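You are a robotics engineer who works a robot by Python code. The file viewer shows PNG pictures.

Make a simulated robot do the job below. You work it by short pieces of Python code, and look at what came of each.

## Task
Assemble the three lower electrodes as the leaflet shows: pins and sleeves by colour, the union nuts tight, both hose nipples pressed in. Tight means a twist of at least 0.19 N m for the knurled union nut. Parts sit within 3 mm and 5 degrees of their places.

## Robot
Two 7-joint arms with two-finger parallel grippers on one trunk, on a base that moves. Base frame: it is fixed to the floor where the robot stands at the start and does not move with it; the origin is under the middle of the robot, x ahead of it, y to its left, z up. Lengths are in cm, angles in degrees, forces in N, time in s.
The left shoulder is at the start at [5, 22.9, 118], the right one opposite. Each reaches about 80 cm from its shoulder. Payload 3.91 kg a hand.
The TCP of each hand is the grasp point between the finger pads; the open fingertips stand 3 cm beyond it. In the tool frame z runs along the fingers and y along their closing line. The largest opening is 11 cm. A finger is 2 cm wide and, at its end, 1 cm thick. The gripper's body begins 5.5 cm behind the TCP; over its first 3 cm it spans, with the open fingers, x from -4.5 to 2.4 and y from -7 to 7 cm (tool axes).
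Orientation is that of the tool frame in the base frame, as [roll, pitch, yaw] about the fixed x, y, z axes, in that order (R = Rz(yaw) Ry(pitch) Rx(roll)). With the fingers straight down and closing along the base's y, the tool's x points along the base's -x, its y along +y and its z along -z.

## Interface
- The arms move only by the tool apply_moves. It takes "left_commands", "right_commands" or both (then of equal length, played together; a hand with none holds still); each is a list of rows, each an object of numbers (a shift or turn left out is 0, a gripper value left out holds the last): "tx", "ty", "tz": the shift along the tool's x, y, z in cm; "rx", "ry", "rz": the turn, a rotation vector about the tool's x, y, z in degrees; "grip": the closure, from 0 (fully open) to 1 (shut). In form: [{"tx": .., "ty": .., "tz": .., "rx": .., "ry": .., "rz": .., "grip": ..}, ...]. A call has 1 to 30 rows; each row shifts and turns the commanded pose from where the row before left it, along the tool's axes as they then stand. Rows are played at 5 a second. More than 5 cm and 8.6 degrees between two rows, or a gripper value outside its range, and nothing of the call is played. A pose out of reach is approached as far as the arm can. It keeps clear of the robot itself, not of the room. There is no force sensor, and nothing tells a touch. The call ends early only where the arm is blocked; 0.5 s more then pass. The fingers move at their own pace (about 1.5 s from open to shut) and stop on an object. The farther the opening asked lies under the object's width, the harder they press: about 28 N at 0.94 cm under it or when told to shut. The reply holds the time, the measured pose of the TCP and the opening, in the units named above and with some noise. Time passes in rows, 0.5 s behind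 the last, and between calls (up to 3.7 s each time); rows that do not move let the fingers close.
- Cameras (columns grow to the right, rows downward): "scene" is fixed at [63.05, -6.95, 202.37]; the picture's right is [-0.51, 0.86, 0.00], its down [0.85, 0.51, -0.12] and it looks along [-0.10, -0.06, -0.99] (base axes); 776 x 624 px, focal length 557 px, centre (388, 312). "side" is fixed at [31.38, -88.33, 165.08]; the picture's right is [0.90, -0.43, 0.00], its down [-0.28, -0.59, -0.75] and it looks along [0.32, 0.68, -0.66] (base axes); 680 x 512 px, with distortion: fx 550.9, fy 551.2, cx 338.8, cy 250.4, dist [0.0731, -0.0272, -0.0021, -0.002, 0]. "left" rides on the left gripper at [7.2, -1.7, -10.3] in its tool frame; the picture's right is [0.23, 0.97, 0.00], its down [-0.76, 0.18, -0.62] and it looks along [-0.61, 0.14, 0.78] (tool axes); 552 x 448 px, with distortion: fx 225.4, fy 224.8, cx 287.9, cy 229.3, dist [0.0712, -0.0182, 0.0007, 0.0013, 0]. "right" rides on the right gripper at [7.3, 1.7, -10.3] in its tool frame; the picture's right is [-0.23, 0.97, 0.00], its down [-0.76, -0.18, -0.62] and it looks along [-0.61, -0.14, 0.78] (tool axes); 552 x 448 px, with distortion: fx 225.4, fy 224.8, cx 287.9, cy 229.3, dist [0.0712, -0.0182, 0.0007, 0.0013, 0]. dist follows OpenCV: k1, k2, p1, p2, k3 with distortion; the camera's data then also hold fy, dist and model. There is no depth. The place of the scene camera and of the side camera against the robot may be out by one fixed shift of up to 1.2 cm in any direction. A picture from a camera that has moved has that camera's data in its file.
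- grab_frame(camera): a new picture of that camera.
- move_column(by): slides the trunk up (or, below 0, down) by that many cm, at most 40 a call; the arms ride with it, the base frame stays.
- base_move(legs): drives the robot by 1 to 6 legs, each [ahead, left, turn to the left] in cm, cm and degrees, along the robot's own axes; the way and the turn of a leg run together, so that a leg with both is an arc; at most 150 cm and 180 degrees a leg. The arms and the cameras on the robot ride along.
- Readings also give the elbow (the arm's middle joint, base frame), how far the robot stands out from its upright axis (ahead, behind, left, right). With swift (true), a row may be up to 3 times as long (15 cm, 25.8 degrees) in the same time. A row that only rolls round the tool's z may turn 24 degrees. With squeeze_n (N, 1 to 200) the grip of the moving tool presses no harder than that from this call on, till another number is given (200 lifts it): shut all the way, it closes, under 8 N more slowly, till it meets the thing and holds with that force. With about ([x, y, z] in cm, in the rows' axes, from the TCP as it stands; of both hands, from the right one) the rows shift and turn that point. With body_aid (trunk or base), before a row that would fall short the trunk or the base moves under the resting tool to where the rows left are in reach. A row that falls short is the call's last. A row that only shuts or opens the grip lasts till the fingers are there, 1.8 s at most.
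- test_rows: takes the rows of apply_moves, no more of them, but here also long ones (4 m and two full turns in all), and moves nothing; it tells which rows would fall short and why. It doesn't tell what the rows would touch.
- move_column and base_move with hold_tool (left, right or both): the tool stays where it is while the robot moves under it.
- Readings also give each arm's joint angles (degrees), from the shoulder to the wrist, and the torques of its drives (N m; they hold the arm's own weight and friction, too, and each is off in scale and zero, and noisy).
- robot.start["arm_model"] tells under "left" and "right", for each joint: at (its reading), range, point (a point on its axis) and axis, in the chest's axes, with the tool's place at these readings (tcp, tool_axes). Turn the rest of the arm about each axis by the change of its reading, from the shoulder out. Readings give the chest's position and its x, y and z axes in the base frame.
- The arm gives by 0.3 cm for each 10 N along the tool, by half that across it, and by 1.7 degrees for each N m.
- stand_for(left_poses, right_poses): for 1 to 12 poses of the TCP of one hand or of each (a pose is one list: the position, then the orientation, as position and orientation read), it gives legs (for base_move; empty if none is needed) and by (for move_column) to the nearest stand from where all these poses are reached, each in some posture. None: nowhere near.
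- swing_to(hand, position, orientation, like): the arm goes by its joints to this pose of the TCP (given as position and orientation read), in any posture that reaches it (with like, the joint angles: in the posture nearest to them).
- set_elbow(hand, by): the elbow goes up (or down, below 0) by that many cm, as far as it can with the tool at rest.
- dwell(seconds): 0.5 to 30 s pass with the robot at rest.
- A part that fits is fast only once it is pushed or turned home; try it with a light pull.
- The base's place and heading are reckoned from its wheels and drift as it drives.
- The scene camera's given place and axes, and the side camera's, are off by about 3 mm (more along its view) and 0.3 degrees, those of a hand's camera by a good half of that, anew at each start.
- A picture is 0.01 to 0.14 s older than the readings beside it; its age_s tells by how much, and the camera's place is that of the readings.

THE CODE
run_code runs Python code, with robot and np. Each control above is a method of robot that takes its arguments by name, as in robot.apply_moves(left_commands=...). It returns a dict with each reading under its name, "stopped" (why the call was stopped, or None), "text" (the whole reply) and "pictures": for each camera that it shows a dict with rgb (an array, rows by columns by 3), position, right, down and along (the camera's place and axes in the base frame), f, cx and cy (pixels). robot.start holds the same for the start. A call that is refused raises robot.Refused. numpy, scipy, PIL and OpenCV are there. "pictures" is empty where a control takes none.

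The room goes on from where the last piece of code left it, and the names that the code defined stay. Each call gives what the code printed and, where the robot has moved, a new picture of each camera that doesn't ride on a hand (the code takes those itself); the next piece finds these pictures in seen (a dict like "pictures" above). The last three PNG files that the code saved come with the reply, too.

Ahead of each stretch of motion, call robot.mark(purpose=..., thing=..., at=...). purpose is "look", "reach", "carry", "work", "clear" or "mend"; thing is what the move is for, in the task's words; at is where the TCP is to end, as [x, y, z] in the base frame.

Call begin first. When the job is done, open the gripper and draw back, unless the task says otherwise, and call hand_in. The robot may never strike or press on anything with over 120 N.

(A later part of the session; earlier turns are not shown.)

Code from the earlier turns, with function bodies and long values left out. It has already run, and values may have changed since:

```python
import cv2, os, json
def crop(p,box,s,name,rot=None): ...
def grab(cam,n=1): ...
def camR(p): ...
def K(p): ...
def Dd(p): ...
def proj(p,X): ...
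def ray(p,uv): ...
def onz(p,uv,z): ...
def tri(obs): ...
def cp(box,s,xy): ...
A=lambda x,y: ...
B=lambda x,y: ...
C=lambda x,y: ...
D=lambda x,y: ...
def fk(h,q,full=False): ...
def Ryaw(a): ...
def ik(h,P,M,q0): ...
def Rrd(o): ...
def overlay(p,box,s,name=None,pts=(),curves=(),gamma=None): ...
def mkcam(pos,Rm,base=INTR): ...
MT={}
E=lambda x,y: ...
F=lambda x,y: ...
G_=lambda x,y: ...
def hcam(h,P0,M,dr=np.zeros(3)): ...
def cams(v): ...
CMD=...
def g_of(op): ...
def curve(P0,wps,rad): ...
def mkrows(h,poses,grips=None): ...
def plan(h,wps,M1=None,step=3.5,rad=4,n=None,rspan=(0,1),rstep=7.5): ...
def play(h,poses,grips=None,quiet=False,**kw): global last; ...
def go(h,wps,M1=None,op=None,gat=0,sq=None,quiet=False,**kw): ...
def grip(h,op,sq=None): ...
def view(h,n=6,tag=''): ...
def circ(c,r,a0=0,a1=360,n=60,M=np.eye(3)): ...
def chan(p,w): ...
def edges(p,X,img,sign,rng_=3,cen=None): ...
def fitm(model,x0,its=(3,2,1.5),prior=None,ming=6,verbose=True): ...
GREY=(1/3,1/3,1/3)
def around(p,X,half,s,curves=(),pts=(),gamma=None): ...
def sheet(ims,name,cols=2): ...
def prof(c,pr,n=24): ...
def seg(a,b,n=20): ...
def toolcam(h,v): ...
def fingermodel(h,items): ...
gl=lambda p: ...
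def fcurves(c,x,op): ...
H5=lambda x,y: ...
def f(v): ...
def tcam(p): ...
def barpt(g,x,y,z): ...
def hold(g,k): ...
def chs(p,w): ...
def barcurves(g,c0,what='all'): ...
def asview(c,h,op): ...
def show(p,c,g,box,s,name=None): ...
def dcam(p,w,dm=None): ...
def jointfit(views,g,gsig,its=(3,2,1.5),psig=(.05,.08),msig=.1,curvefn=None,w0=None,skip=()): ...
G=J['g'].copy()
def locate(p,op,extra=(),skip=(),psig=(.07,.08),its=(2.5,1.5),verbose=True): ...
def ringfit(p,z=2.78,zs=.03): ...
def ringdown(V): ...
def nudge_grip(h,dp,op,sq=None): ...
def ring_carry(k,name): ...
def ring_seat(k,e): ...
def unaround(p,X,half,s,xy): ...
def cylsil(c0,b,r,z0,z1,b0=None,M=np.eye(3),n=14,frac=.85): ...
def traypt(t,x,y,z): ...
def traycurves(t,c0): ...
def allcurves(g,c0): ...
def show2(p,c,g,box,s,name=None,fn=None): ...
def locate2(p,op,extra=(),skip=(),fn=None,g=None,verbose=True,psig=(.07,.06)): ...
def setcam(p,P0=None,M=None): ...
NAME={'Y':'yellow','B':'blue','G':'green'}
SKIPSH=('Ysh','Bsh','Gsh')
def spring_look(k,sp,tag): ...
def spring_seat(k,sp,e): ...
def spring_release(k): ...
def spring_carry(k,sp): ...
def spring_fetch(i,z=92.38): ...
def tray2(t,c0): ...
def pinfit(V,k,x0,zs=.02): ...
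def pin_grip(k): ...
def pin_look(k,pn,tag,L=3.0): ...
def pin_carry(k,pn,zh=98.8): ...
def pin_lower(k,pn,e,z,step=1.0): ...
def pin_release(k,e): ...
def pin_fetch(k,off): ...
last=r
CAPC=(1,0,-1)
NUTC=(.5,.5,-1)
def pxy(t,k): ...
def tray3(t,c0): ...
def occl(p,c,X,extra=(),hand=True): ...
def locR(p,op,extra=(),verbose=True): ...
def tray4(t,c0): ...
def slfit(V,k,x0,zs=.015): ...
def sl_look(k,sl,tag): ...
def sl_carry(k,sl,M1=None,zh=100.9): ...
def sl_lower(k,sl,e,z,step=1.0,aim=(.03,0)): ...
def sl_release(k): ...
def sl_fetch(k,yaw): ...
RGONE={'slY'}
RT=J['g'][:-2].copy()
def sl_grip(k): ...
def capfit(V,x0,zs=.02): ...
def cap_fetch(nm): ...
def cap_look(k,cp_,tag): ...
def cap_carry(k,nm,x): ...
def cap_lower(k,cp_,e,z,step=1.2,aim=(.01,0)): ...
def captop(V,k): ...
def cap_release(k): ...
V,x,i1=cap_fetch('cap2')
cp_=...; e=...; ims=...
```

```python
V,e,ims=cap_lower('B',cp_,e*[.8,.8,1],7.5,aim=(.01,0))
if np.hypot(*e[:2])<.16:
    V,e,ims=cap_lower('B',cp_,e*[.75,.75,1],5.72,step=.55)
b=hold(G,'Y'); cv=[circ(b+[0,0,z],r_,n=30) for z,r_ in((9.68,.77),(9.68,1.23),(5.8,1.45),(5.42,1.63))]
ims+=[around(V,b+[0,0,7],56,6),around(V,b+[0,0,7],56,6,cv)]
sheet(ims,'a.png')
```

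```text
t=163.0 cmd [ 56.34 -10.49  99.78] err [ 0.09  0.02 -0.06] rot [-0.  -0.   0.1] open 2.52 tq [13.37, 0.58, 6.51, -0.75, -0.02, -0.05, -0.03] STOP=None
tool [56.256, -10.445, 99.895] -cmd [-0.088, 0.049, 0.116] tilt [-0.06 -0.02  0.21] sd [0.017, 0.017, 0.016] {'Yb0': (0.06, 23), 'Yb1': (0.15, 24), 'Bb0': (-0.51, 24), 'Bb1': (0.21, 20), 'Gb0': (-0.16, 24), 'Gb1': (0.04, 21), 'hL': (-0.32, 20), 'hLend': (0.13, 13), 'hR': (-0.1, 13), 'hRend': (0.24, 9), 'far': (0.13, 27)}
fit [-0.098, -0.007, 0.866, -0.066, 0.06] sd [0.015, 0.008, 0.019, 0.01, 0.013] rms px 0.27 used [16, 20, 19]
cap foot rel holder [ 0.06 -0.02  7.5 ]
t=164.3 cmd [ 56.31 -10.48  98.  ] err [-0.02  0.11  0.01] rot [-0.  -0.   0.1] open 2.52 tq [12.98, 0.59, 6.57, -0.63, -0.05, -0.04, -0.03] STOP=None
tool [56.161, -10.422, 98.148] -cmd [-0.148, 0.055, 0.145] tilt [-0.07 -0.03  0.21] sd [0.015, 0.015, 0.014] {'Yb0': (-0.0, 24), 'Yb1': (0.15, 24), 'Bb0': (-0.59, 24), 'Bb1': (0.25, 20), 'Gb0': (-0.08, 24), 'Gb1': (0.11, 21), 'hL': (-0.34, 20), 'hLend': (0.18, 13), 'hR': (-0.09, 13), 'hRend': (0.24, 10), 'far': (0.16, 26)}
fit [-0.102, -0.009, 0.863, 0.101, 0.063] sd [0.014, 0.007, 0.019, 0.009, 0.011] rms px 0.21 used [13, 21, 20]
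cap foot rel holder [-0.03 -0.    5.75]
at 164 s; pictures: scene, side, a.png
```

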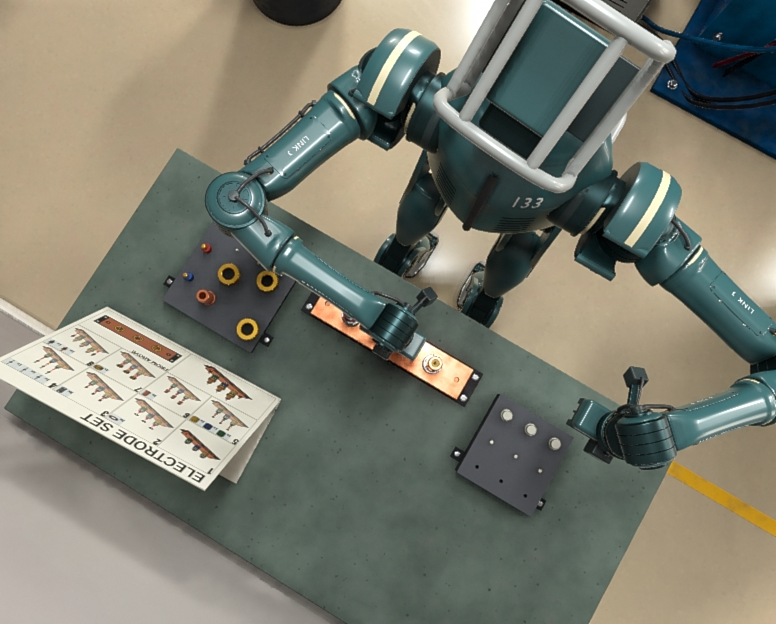

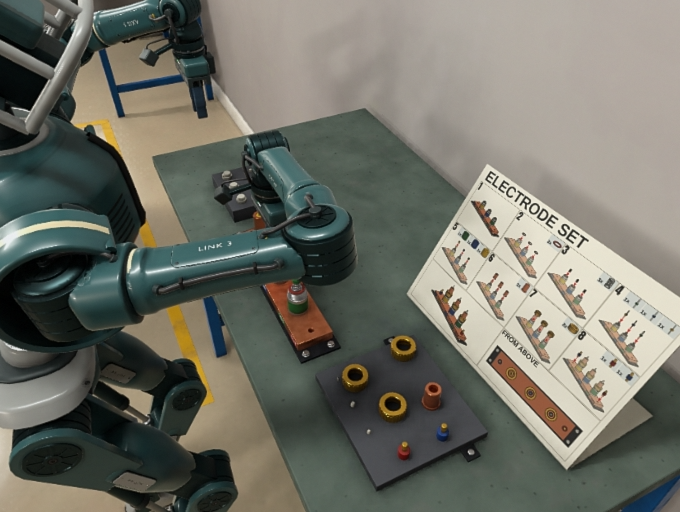

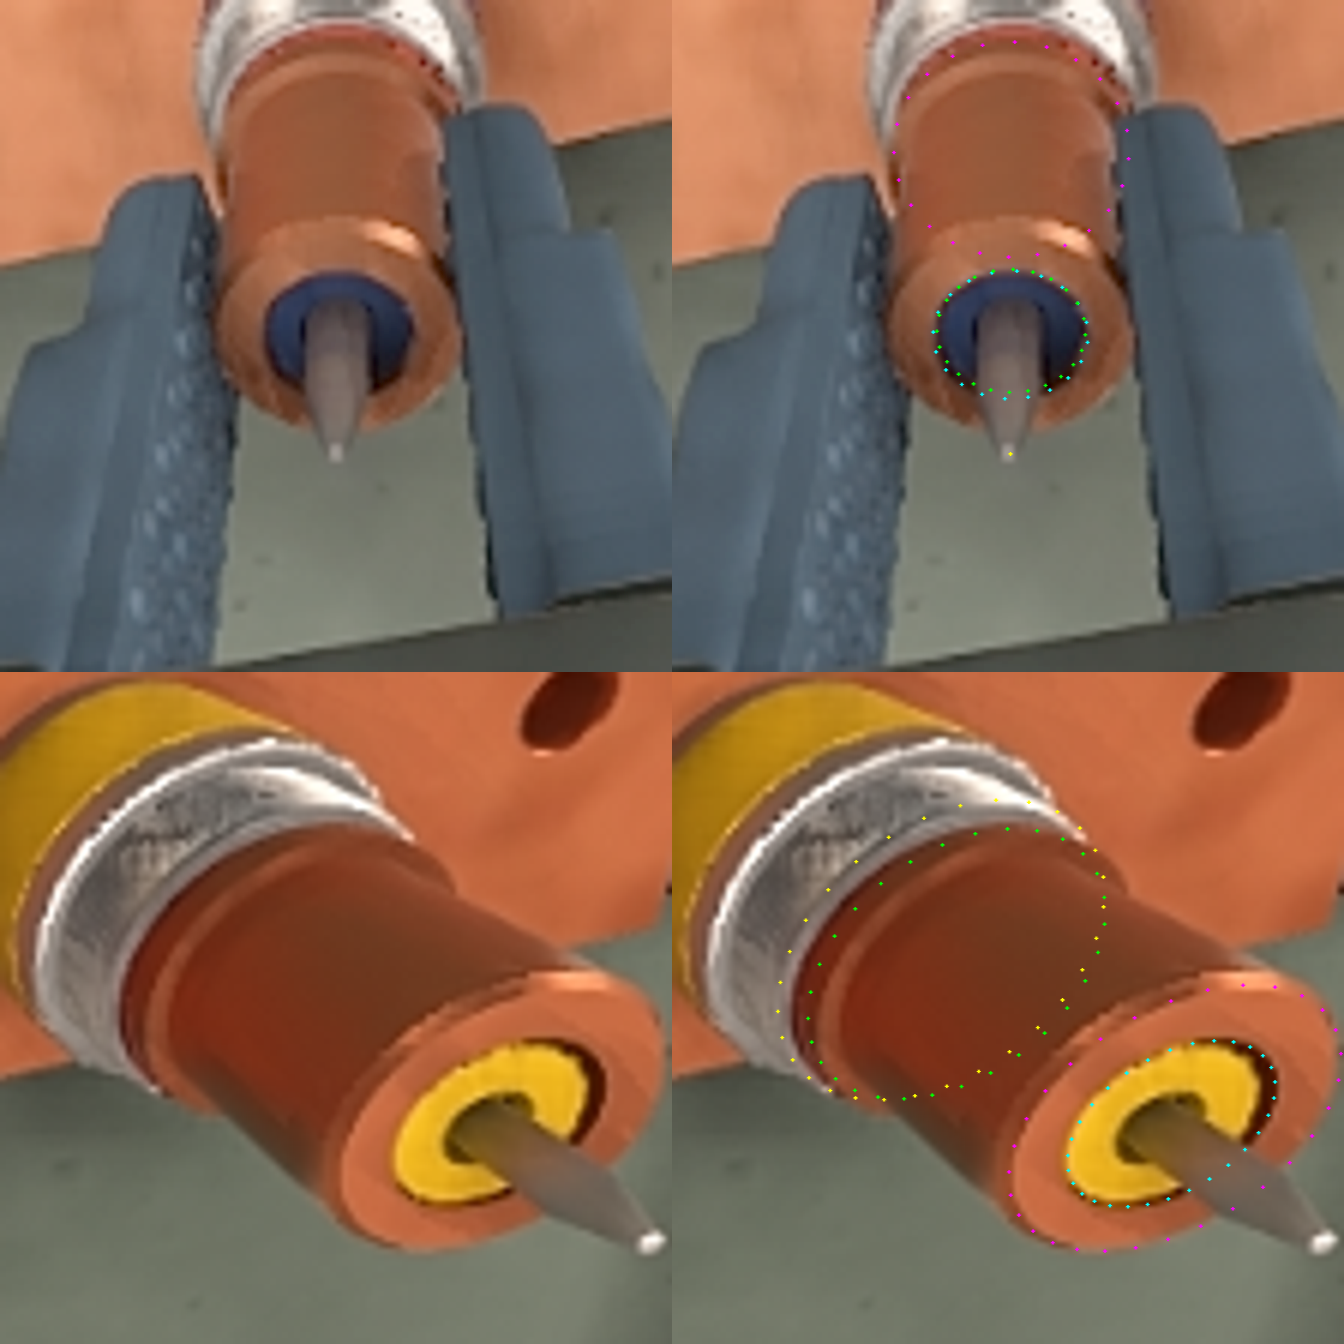

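```python
ims=cap_release('B')[:1]
V,x,i1=cap_fetch('cap3')
if np.abs(x[:2]).max()<.25:
    cp_,V,e,i2=cap_carry('G','cap3',x); ims+=[i1,i2[1]]
sheet([cv2.resize(i,(600,600)) for i in ims],'a.png',3)
```

```text
t=164.9 cmd [ 56.31 -10.48  98.  ] err [-0.01  0.11  0.01] rot [ 0.  -0.1  0.1] open 3.52 tq [12.73, 0.44, 6.45, -0.65, 0.02, 0.02, -0.02] STOP=None
cap top rel holder [-0.03  0.01  9.67]
t=169.3 cmd [ 68.53 -48.09  91.27] err [-0.01 -0.06 -0.14] rot [-0.  -0.   0.2] open 3.52 tq [13.05, 0.72, 6.41, -0.15, -0.01, 0.1, -0.02] STOP=None
tool [68.402, -48.082, 91.322] -cmd [-0.126, 0.009, 0.052] tilt [-0.08  0.06  0.21] sd [0.005, 0.006, 0.009] {'cap3t': 0.22, 'cap3i': -0.21, 'cap3f': 0.12, 'nut2t': 0.14, 'nut2i': 0.37, 'nut3t': 0.06, 'nut3i': -0.13, 'nipRl': -0.17, 'nipRr': -0.78, 'nipRs': 0.23, 'nipBl': -0.13, 'nipBr': -0.01, 'nipBs': -0.01, 'edx': -0.2}
cap in tool [-0.04  0.03  0.79]
fit [-0.023, 0.02, 0.786, -0.066, -0.007] sd [0.014, 0.007, 0.018, 0.011, 0.015] rms px 0.37 used [16, 24, 20]
t=170.3 cmd [ 68.53 -48.09  91.27] err [-0.01 -0.05 -0.1 ] rot [-0.  -0.   0.2] open 2.56 tq [12.38, 0.47, 6.1, -0.08, 0.01, 0.02, -0.04] STOP=None
fit [-0.006, 0.001, 0.799, -0.009, -0.018] sd [0.017, 0.007, 0.023, 0.012, 0.013] rms px 0.27 used [16, 24, 19]
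t=173.5 cmd [ 56.46 -19.98 104.65] err [-0.05  0.23 -0.01] rot [-0.  -0.   0.1] open 2.56 tq [12.11, 0.32, 6.1, -1.11, -0.05, -0.03, -0.06] STOP=None
tool [56.345, -19.883, 104.763] -cmd [-0.111, 0.096, 0.114] tilt [-0.04 -0.01  0.23] sd [0.023, 0.025, 0.026] {'Yb0': (0.12, 24), 'Yb1': (0.09, 24), 'Bb0': (-0.76, 24), 'Bb1': (0.05, 19), 'Gb0': (-0.25, 24), 'Gb1': (0.19, 16), 'hR': (-0.28, 20), 'hRend': (0.21, 14), 'far': (0.04, 39)}
fit [-0.014, 0.001, 0.809, 0.027, 0.053] sd [0.016, 0.007, 0.021, 0.011, 0.013] rms px 0.23 used [16, 24, 18]
cap foot rel holder [-0.01  0.06 12.42]
at 174 s; pictures: scene, side, a.png
```

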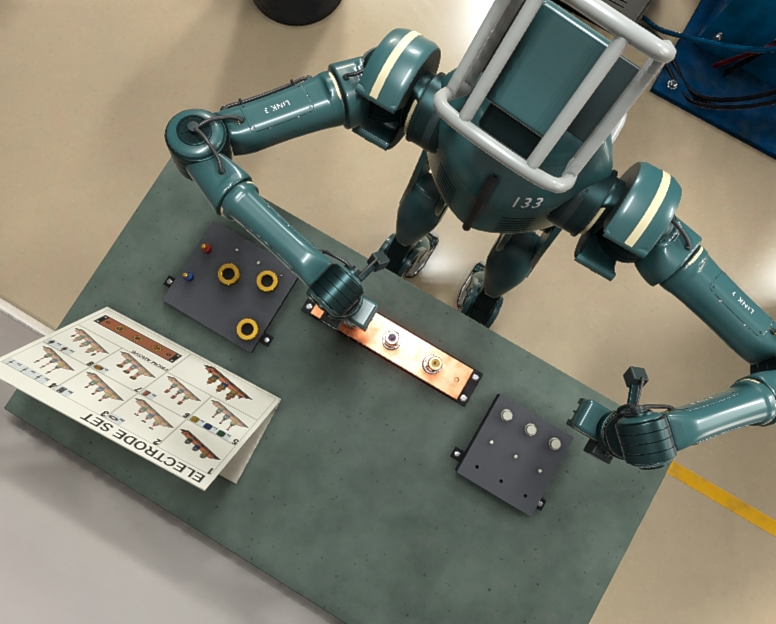

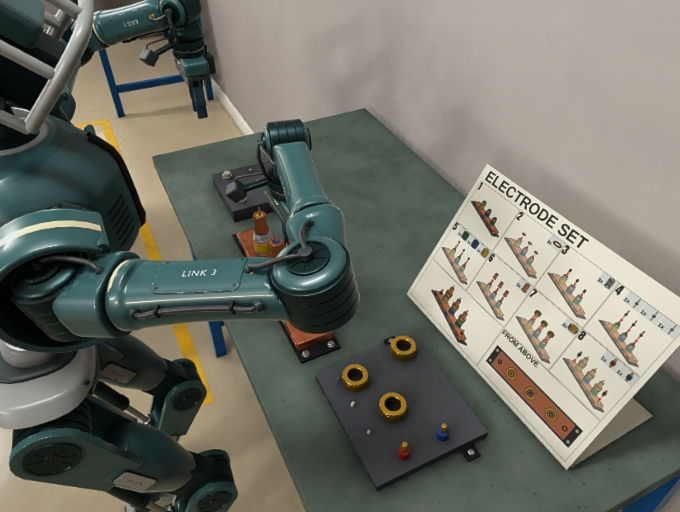

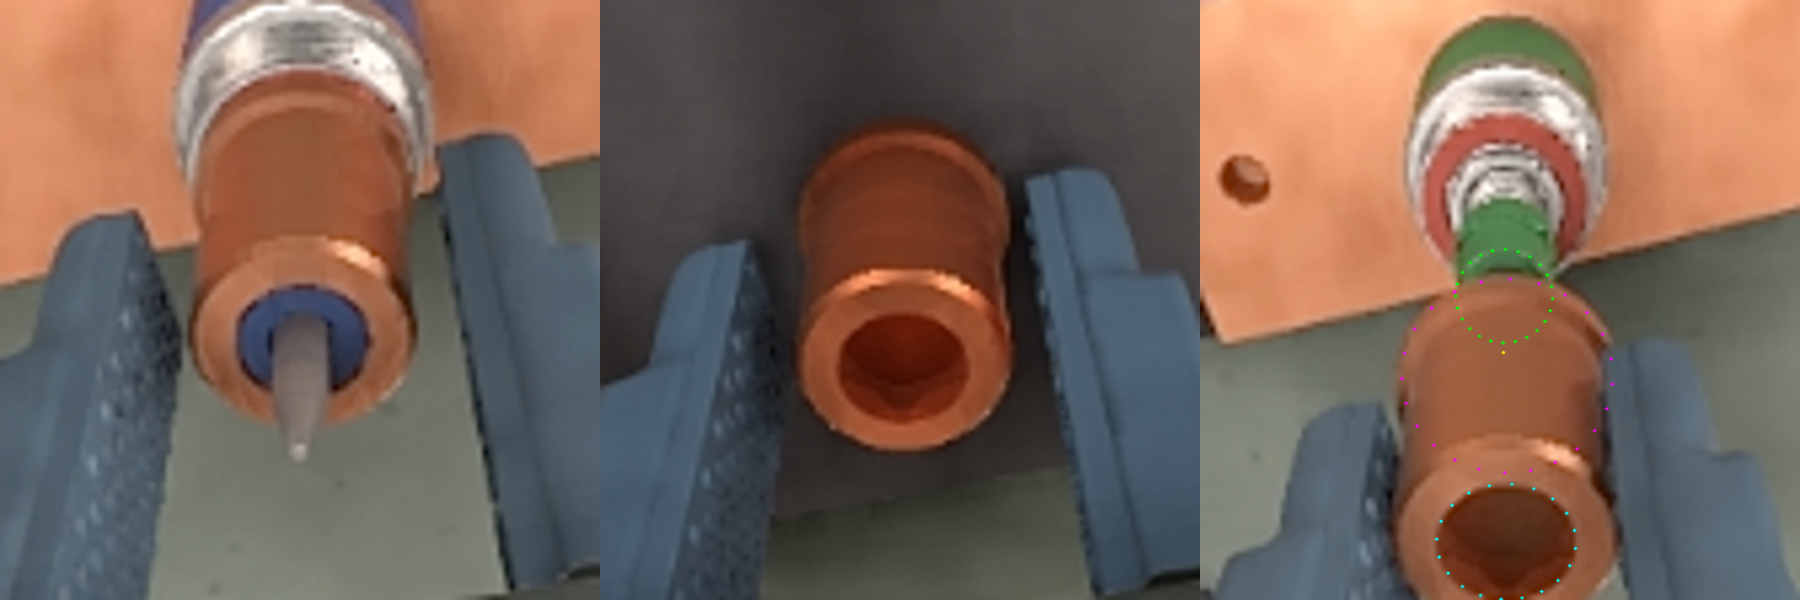

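```python
V,e,ims=cap_lower('G',cp_,e*[.8,.8,1],7.5,aim=(.02,0))
if np.hypot(*e[:2])<.16:
    V,e,ims=cap_lower('G',cp_,e*[.75,.75,1],5.7,step=.55,aim=(.02,0))
    if np.hypot(*e[:2])<.14 and e[2]<5.85: ims=cap_release('G')
b=hold(G,'B'); cv=[circ(b+[0,0,z],r_,n=30) for z,r_ in((9.68,.77),(9.68,1.23),(5.8,1.45),(5.42,1.63),(4.15,1.7),(4.05,1.93))]
ims+=[around(V,b+[0,0,6.5],56,6),around(V,b+[0,0,6.5],56,6,cv)]
sheet(ims,'a.png')
```

```text
t=175.0 cmd [ 56.49 -20.03  99.73] err [-0.12  0.02  0.07] rot [ 0.  -0.1  0.2] open 2.56 tq [12.1, 0.13, 6.04, -0.6, -0.04, -0.08, -0.07] STOP=None
tool [56.312, -19.983, 99.828] -cmd [-0.173, 0.047, 0.099] tilt [-0.03 -0.09  0.27] sd [0.017, 0.018, 0.021] {'Yb0': (0.09, 24), 'Yb1': (0.01, 19), 'Bb0': (-0.48, 23), 'Bb1': (0.11, 21), 'Gb0': (-0.39, 24), 'Gb1': (0.2, 18), 'hR': (-0.28, 20), 'hRend': (0.27, 14), 'far': (0.06, 28)}
fit [-0.011, 0.002, 0.808, 0.02, 0.051] sd [0.015, 0.007, 0.021, 0.01, 0.013] rms px 0.23 used [16, 24, 20]
cap foot rel holder [-0.04 -0.04  7.49]
t=176.3 cmd [ 56.54 -20.    97.94] err [-0.06  0.05 -0.01] rot [-0.  -0.   0.1] open 2.56 tq [12.21, 0.07, 6.22, -0.29, -0.03, -0.07, 0.0] STOP=None
tool [56.371, -19.942, 98.025] -cmd [-0.165, 0.061, 0.083] tilt [-0.05 -0.02  0.24] sd [0.015, 0.016, 0.018] {'Yb0': (0.16, 22), 'Yb1': (0.01, 12), 'Bb0': (-0.32, 24), 'Bb1': (0.11, 22), 'Gb0': (-0.41, 24), 'Gb1': (0.21, 20), 'hR': (-0.27, 20), 'hRend': (0.17, 14), 'far': (0.05, 27)}
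fit [-0.01, -0.002, 0.808, 0.234, 0.038] sd [0.016, 0.009, 0.021, 0.01, 0.013] rms px 0.36 used [10, 19, 20]
cap foot rel holder [0.01 0.   5.68]
t=176.9 cmd [ 56.54 -20.    97.94] err [-0.06  0.06 -0.01] rot [-0.  -0.   0.2] open 3.43 tq [12.18, -0.23, 6.24, -0.63, 0.03, 0.01, -0.03] STOP=None
cap top rel holder [0.05 0.01 9.66]
at 177 s; pictures: scene, side, a.png
```

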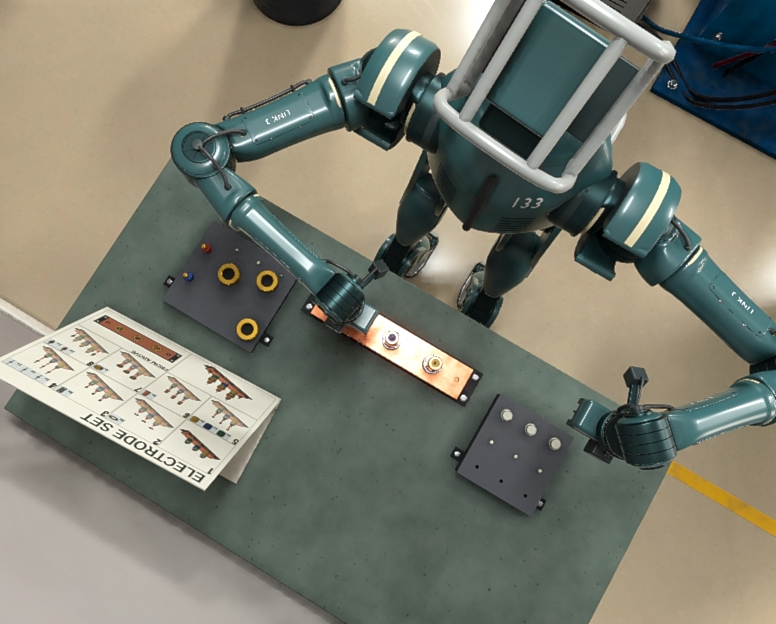

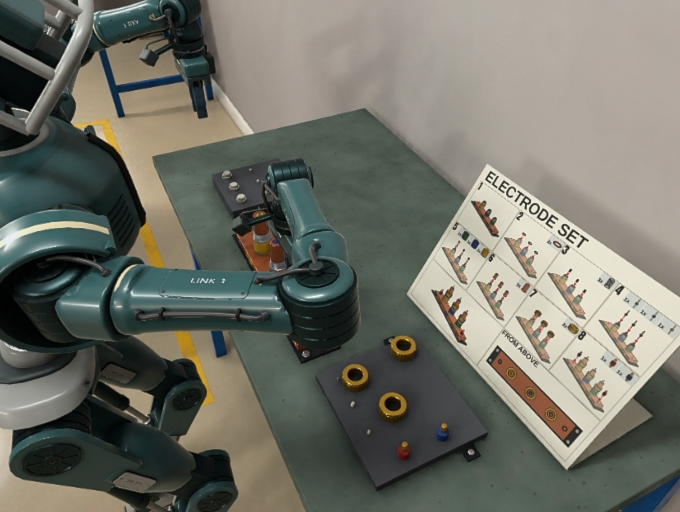

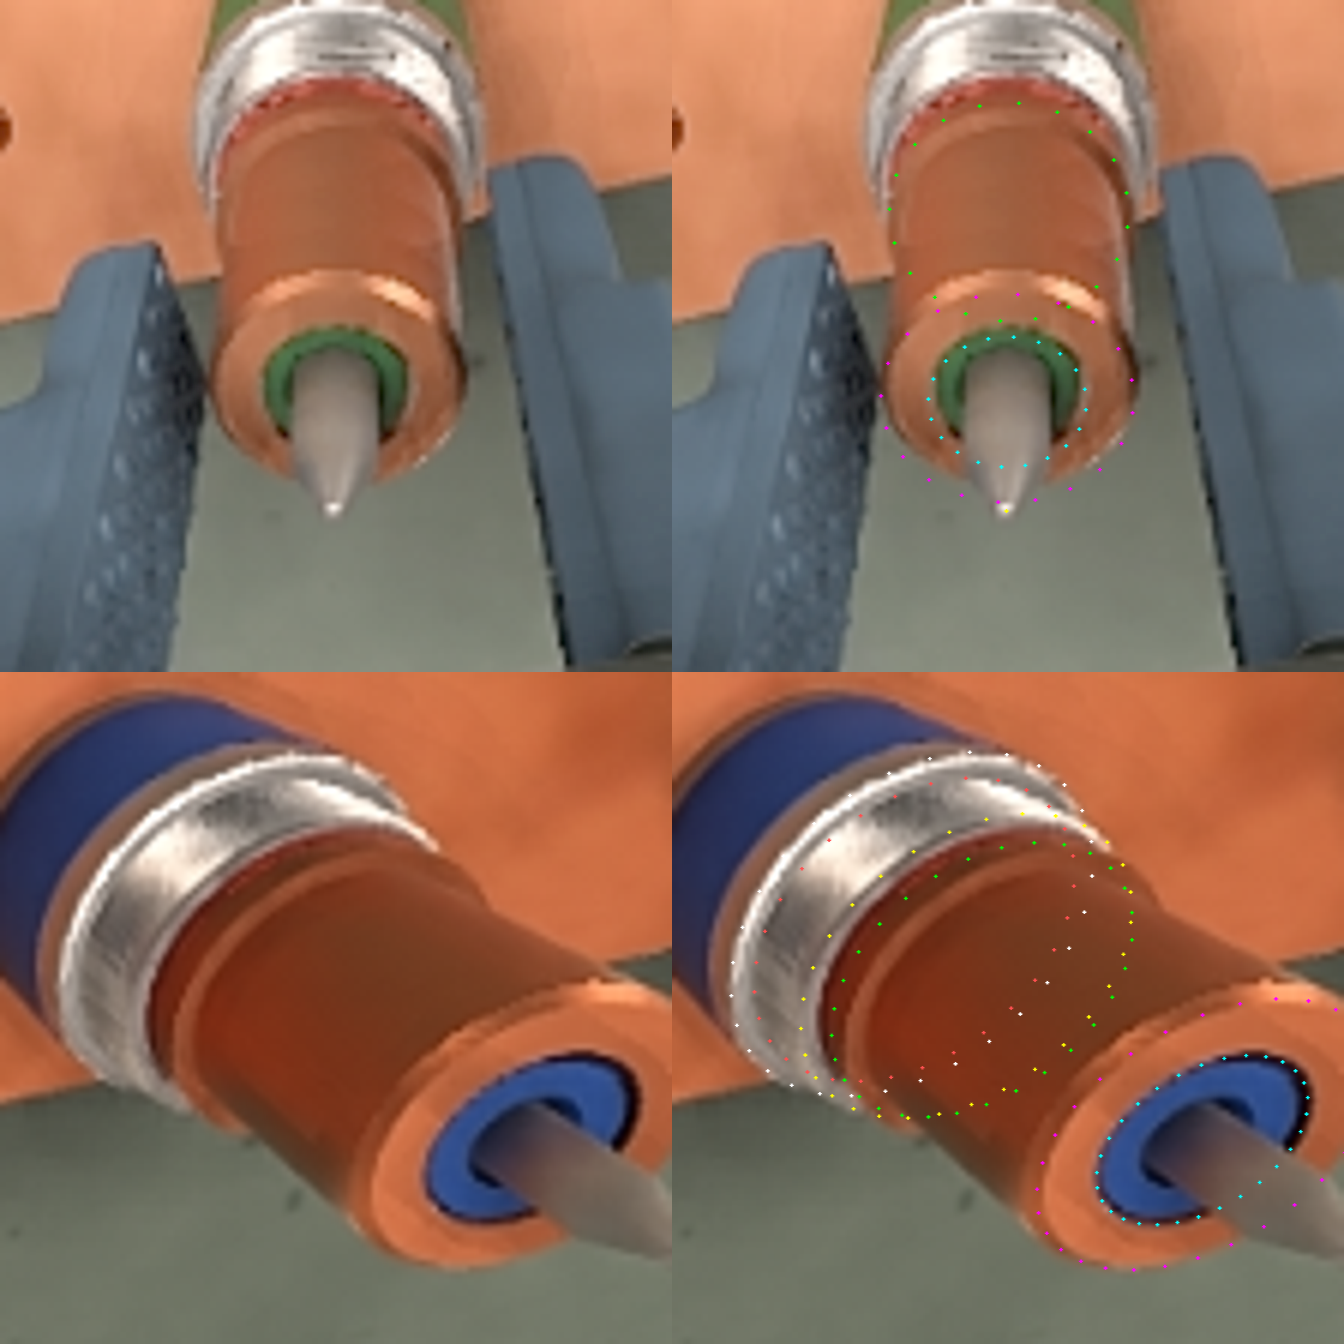

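```python
def nutfit(V,x0,zs=.02,inner=True):
    "nut top centre in the tool frame"
    c=tcam(V); im=chs(V,NUTC); a=np.degrees(np.arctan2(MT['right'][1],MT['right'][0]))
    def m(x):
        T=x[:3]; o=[(c,circ(T,x[3],180-45,180+45,20),im,-1,T)]
        if inner: o.append((c,circ(T,x[4],n=36),im,1,T))
        return o
    return fitm(m,np.r_[x0[:3],RT[8],RT[10]],its=(2.5,1.5),prior=lambda y:[(y[2]-x0[2])/zs,(y[3]-RT[8])/.03,(y[4]-RT[10])/.03])[0]
def nut_fetch(nm,yaw=0,M0=None):
    t=pxy(RT,nm)+[.12,-.03]; robot.mark(purpose='reach',thing='union nut',at=[*t,89.85])
    P=CMD['right'][0]
    wp=[[P[0],P[1],105.3]]+([[57.5,-26,104.3]] if P[1]>-15 else [])+[[*t,98],[*t,89.8]]
    go('right',wp,M1=Ryaw(yaw),rad=3.5,step=4,op=5.5,gat=.1,rspan=(.1,.8))
    V=locR(view('right',6,'nut down '+nm),5.5); top=np.r_[pxy(RT,nm),RT[0]+RT[9]]; e=V['M'].T@(top-V['P']); print('nut in tool',e)
    x=nutfit(V,e); return V,x,around(V,top,70,6)
V,x,i1=nut_fetch('nut1'); sheet([i1],'a.png',1); print(last['right_joint angles'])
```

```text
t=179.7 cmd [ 59.14 -39.05  89.8 ] err [ 0.1  -0.02 -0.14] rot [-0.1 -0.   0.2] open 5.44 tq [10.23, -0.14, 5.98, 0.46, -0.04, -0.02, 0.01] STOP=None
tool [59.094, -39.012, 89.797] -cmd [-0.044, 0.039, -0.003] tilt [-0.1  0.   0.2] sd [0.013, 0.01, 0.019] {'nut1t': 0.05, 'nut1i': -0.11, 'nut2t': -0.12, 'nut2i': -0.26, 'nipRl': -0.17, 'nipRr': -0.09, 'nipRs': 0.47, 'edy': -0.67}
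nut in tool [ 0.08 -0.01  1.16]
fit [0.07, -0.003, 1.16, 2.153, 1.336] sd [0.014, 0.006, 0.02, 0.008, 0.005] rms px 0.22 used [20, 36]
[87.4, 64.4, -104.4, 111.0, -97.2, 74.9, -132.4]
at 180 s; pictures: scene, side, a.png
```

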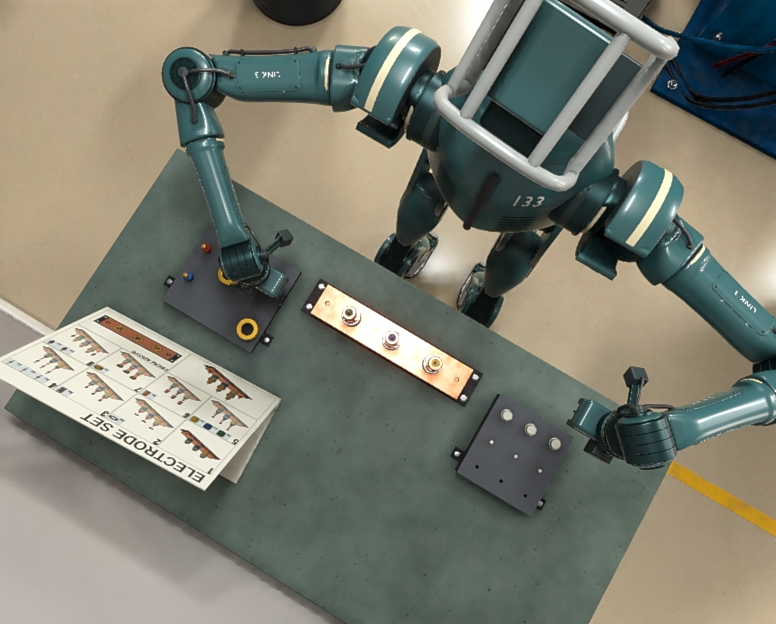

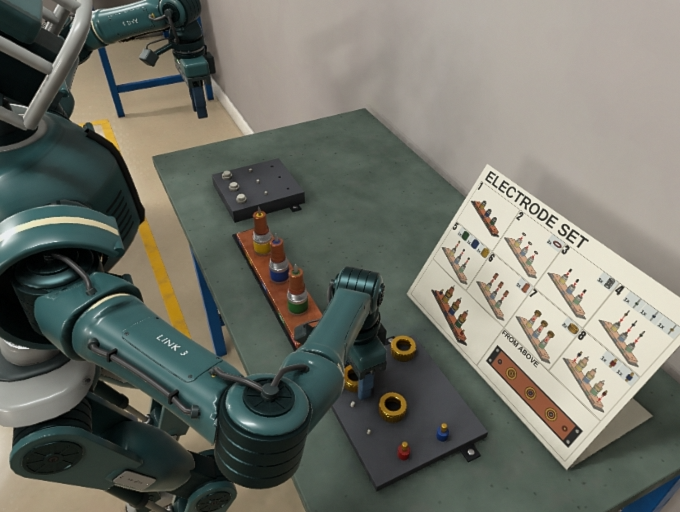

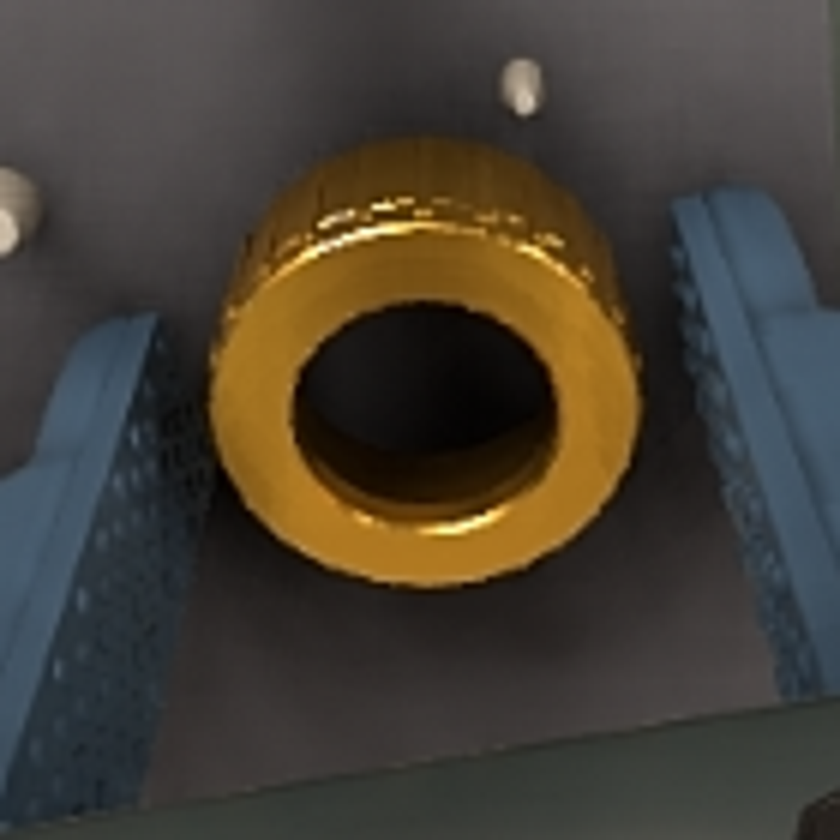

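```python
TOP={'Y':10,'B':10,'G':10}
def nut_look(k,nt,tag,inner=True,op=4.4):
    V=locate(view('right',8,tag),op,[(0,0,2.4,1.0,3.4)],skip=SKIPSH); b=hold(G,k)
    x=nutfit(V,nt,inner=inner); w=lambda z:V['P']+V['M']@(x[:3]+[0,0,z])
    e=w(0)-b; print('nut top rel holder',e)
    cv=[circ(w(0),1.33,n=24),circ(w(0),2.15,n=30),circ(b+[0,0,9.67],1.23,n=24),(b+[0,0,11.6])[None]]
    return V,e,[around(V,b+[0,0,e[2]-1.],66,5,gamma=.7),around(V,b+[0,0,e[2]-1.],66,5,cv,gamma=.7)]
def nut_carry(k,nm,x,yaw):
    dp=CMD['right'][1]@np.array([x[0],x[1],0])
    nudge_grip('right',dp,0,sq=10) if np.linalg.norm(dp)>.04 else grip('right',0,sq=10)
    RGONE.add(nm); V=setcam(view('right',6,'nut gripped '+k)); x=nutfit(V,x)[:3]
    assert 4.1<last['right_opening']<4.6
    b=hold(G,k); robot.mark(purpose='carry',thing='union nut to the %s holder'%NAME[k],at=[b[0],b[1],95.6+x[2]])
    P0=CMD['right'][0]; t=b[:2]+[.12,-0.06]; zt=99.7+x[2]
    go('right',[P0+[0,0,7.5],[57.5,-28,104.3],[*t,104.8],[*t,zt]] if k!='G' else [P0+[0,0,7.5],[59,-30,104.3],[*t,105],[*t,zt]],M1=Ryaw(yaw),rad=3.5,step=4,rspan=(.3,.9))
    print(last['right_joint angles'])
    return (x,)+nut_look(k,x,'nut over '+k)
nt,V,e,ims=nut_carry('Y','nut1',x,60); sheet(ims,'a.png'); print(last['text']); crop(V,(0,0,552,260),3,'b.png')
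```

```text
t=180.9 cmd [ 59.07 -39.05  89.8 ] err [ 0.11  0.04 -0.04] rot [-0.1 -0.   0.2] open 4.29 tq [10.29, 0.52, 6.0, 0.61, 0.01, 0.04, -0.03] STOP=None
fit [0.028, 0.013, 1.161, 2.137, 1.329] sd [0.014, 0.006, 0.02, 0.009, 0.005] rms px 0.29 used [20, 35]
t=185.0 cmd [ 56.34  -0.97 100.86] err [ 0.03  0.09 -0.19] rot [-0.22  0.01 -0.1 ] open 4.27 tq [13.59, 1.14, 6.82, -0.46, -0.05, -0.08, 0.03] STOP=None
[96.0, 1.5, -93.2, 91.2, -84.1, 87.1, -150.4]
tool [56.331, -0.906, 100.892] -cmd [-0.009, 0.065, 0.031] tilt [-0.19 -0.03 -0.03] sd [0.021, 0.018, 0.046] {'Yb0': (0.04, 24), 'Yb1': (0.01, 24), 'Bb0': (-0.42, 24), 'Bb1': (0.25, 20), 'far': (0.22, 20)}
fit [-0.015, 0.021, 1.162, 2.094, 1.358] sd [0.015, 0.009, 0.02, 0.01, 0.007] rms px 0.42 used [20, 33]
nut top rel holder [ 0.1   0.02 12.25]
clock: 185.0
left_position: [52.9, 25.12, 110.88]
left_orientation: [180.0, -0.1, 180.0]
left_opening: 2.59
left_joint angles: [101.2, 77.6, -78.5, 120.2, -76.2, 107.9, -135.1]
left_joint torques: [4.93, 0.1, 3.69, -1.67, 0.04, 0.01, -0.08]
left_elbow: [31.59, 43.8, 120.08]
right_position: [56.37, -0.88, 100.67]
right_orientation: [-179.9, -0.2, -120.1]
right_opening: 4.27
right_joint angles: [96.0, 1.5, -93.2, 91.2, -84.1, 87.1, -150.4]
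right_joint torques: [13.59, 1.14, 6.82, -0.46, -0.05, -0.08, 0.03]
right_elbow: [54.04, -30.63, 121.12]
right joints allow a turn about the tool's z of: [350.0, -20.0]
trunk travel left (down, up): [-40.0, 10.3]
robot x, y, heading: [18.3, -9.25, 0.0]
stands out: [44.2, 29.5, 59.2, 29.5]
chest position: [18.2, -8.98, 118.03]
chest axes: [[1.0, 0.0008, -0.0001], [-0.0008, 1.0, -0.0001], [0.0001, 0.0001, 1.0]]
at 185 s; pictures: scene, side, a.png, b.png
```

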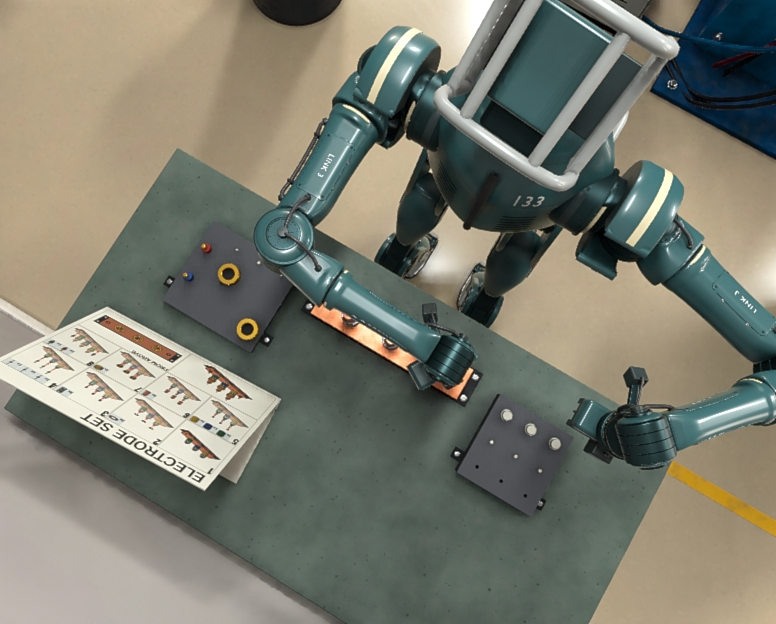

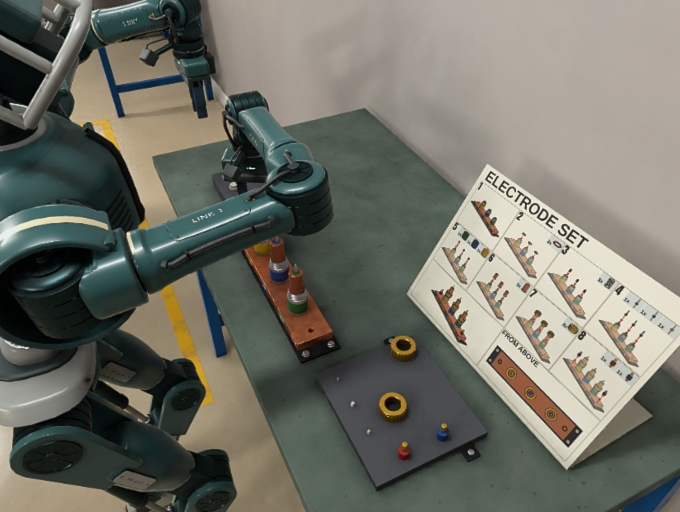

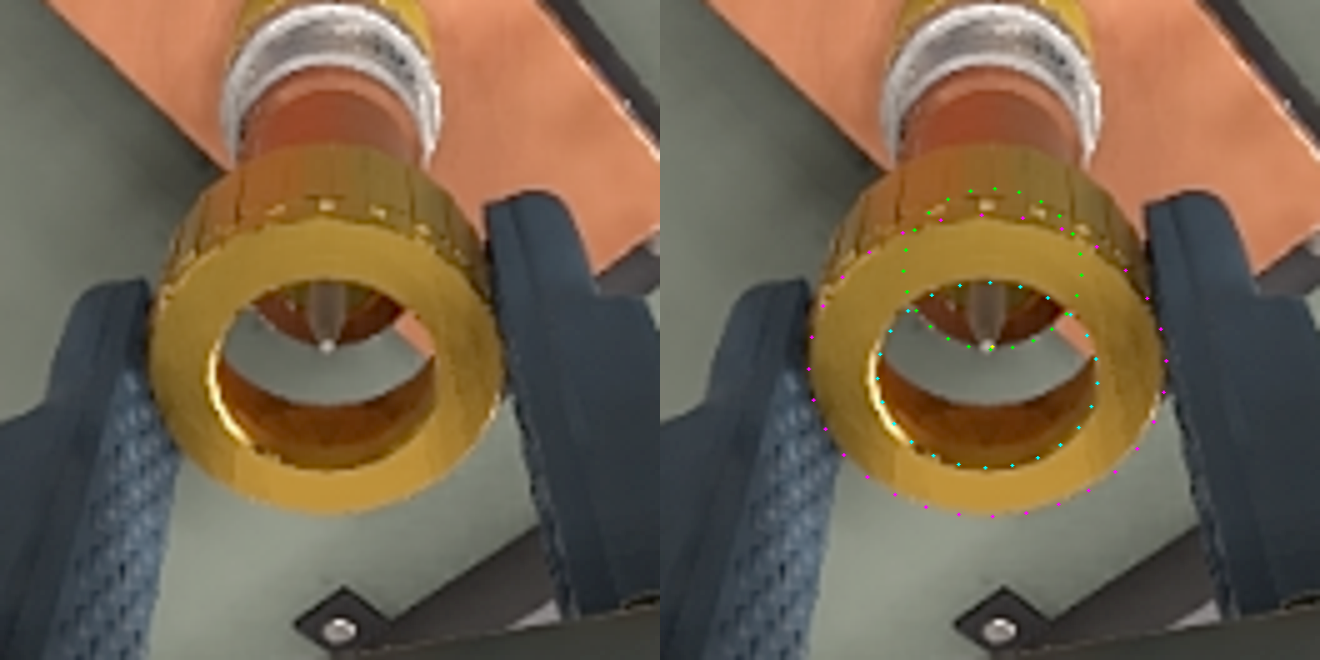

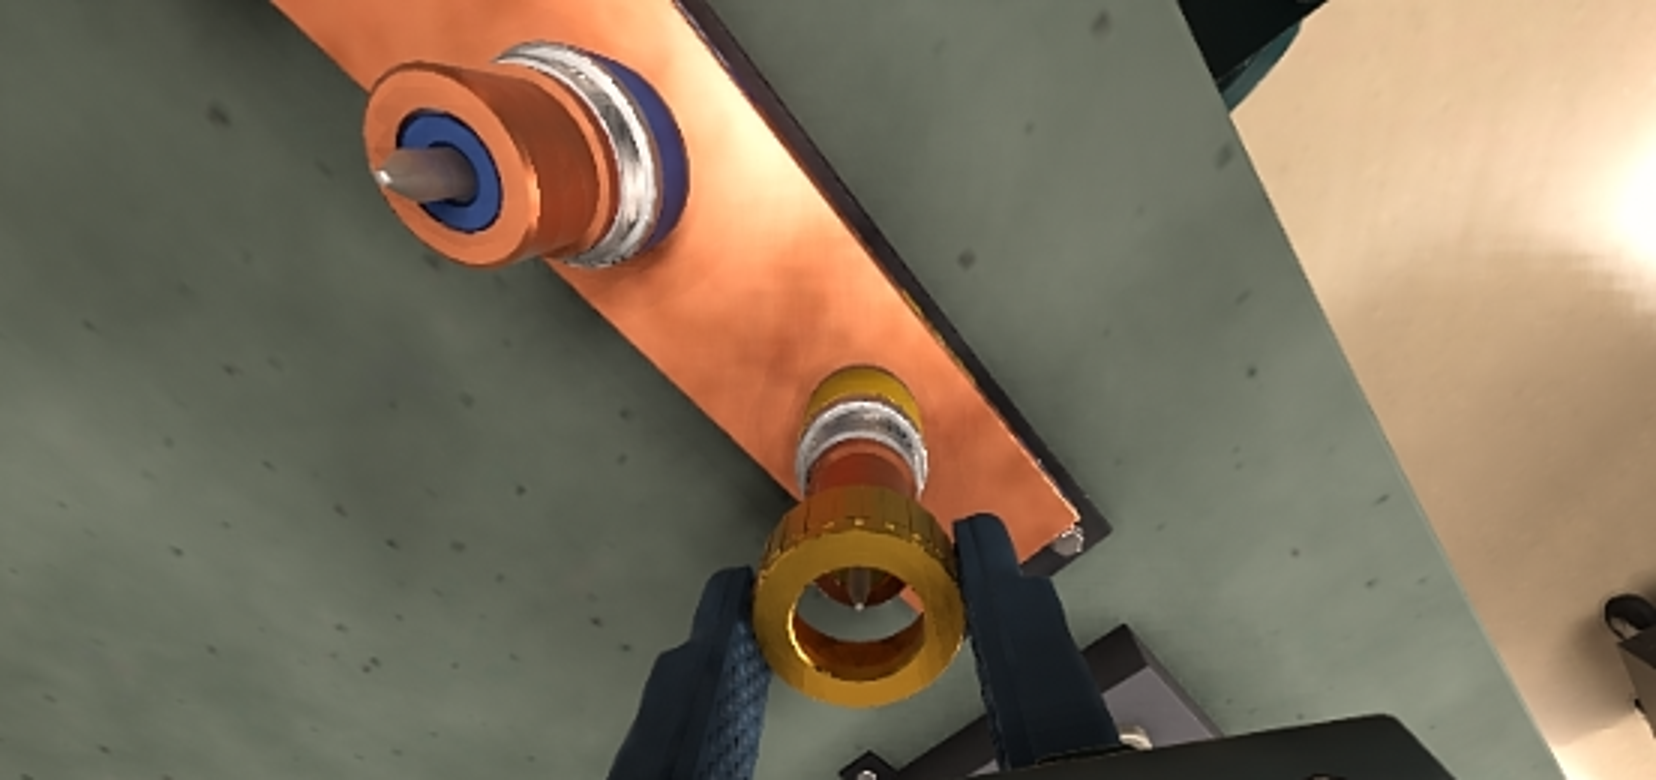

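```python
V,e,ims=nut_look('Y',nt,'nut over Y again')
VL=setcam(view('left',6,'left look'))
from PIL import Image
b=hold(G,'Y')
Image.fromarray(np.uint8(np.clip(V['rgb'],0,255))).resize((1104,896),Image.LANCZOS).save('r.png')
Image.fromarray(np.uint8(np.clip(VL['rgb'],0,255))).resize((1104,896),Image.LANCZOS).save('l.png')
sheet(ims,'s.png',2)
```

```text
tool [56.33, -0.905, 100.896] -cmd [-0.009, 0.066, 0.035] tilt [-0.19 -0.03 -0.03] sd [0.021, 0.018, 0.046] {'Yb0': (0.09, 24), 'Yb1': (-0.0, 24), 'Bb0': (-0.39, 24), 'Bb1': (0.27, 20), 'far': (0.25, 20)}
fit [-0.014, 0.021, 1.162, 2.096, 1.356] sd [0.015, 0.009, 0.02, 0.01, 0.007] rms px 0.43 used [20, 33]
nut top rel holder [ 0.1   0.02 12.25]
at 185 s; pictures: r.png, l.png, s.png
```

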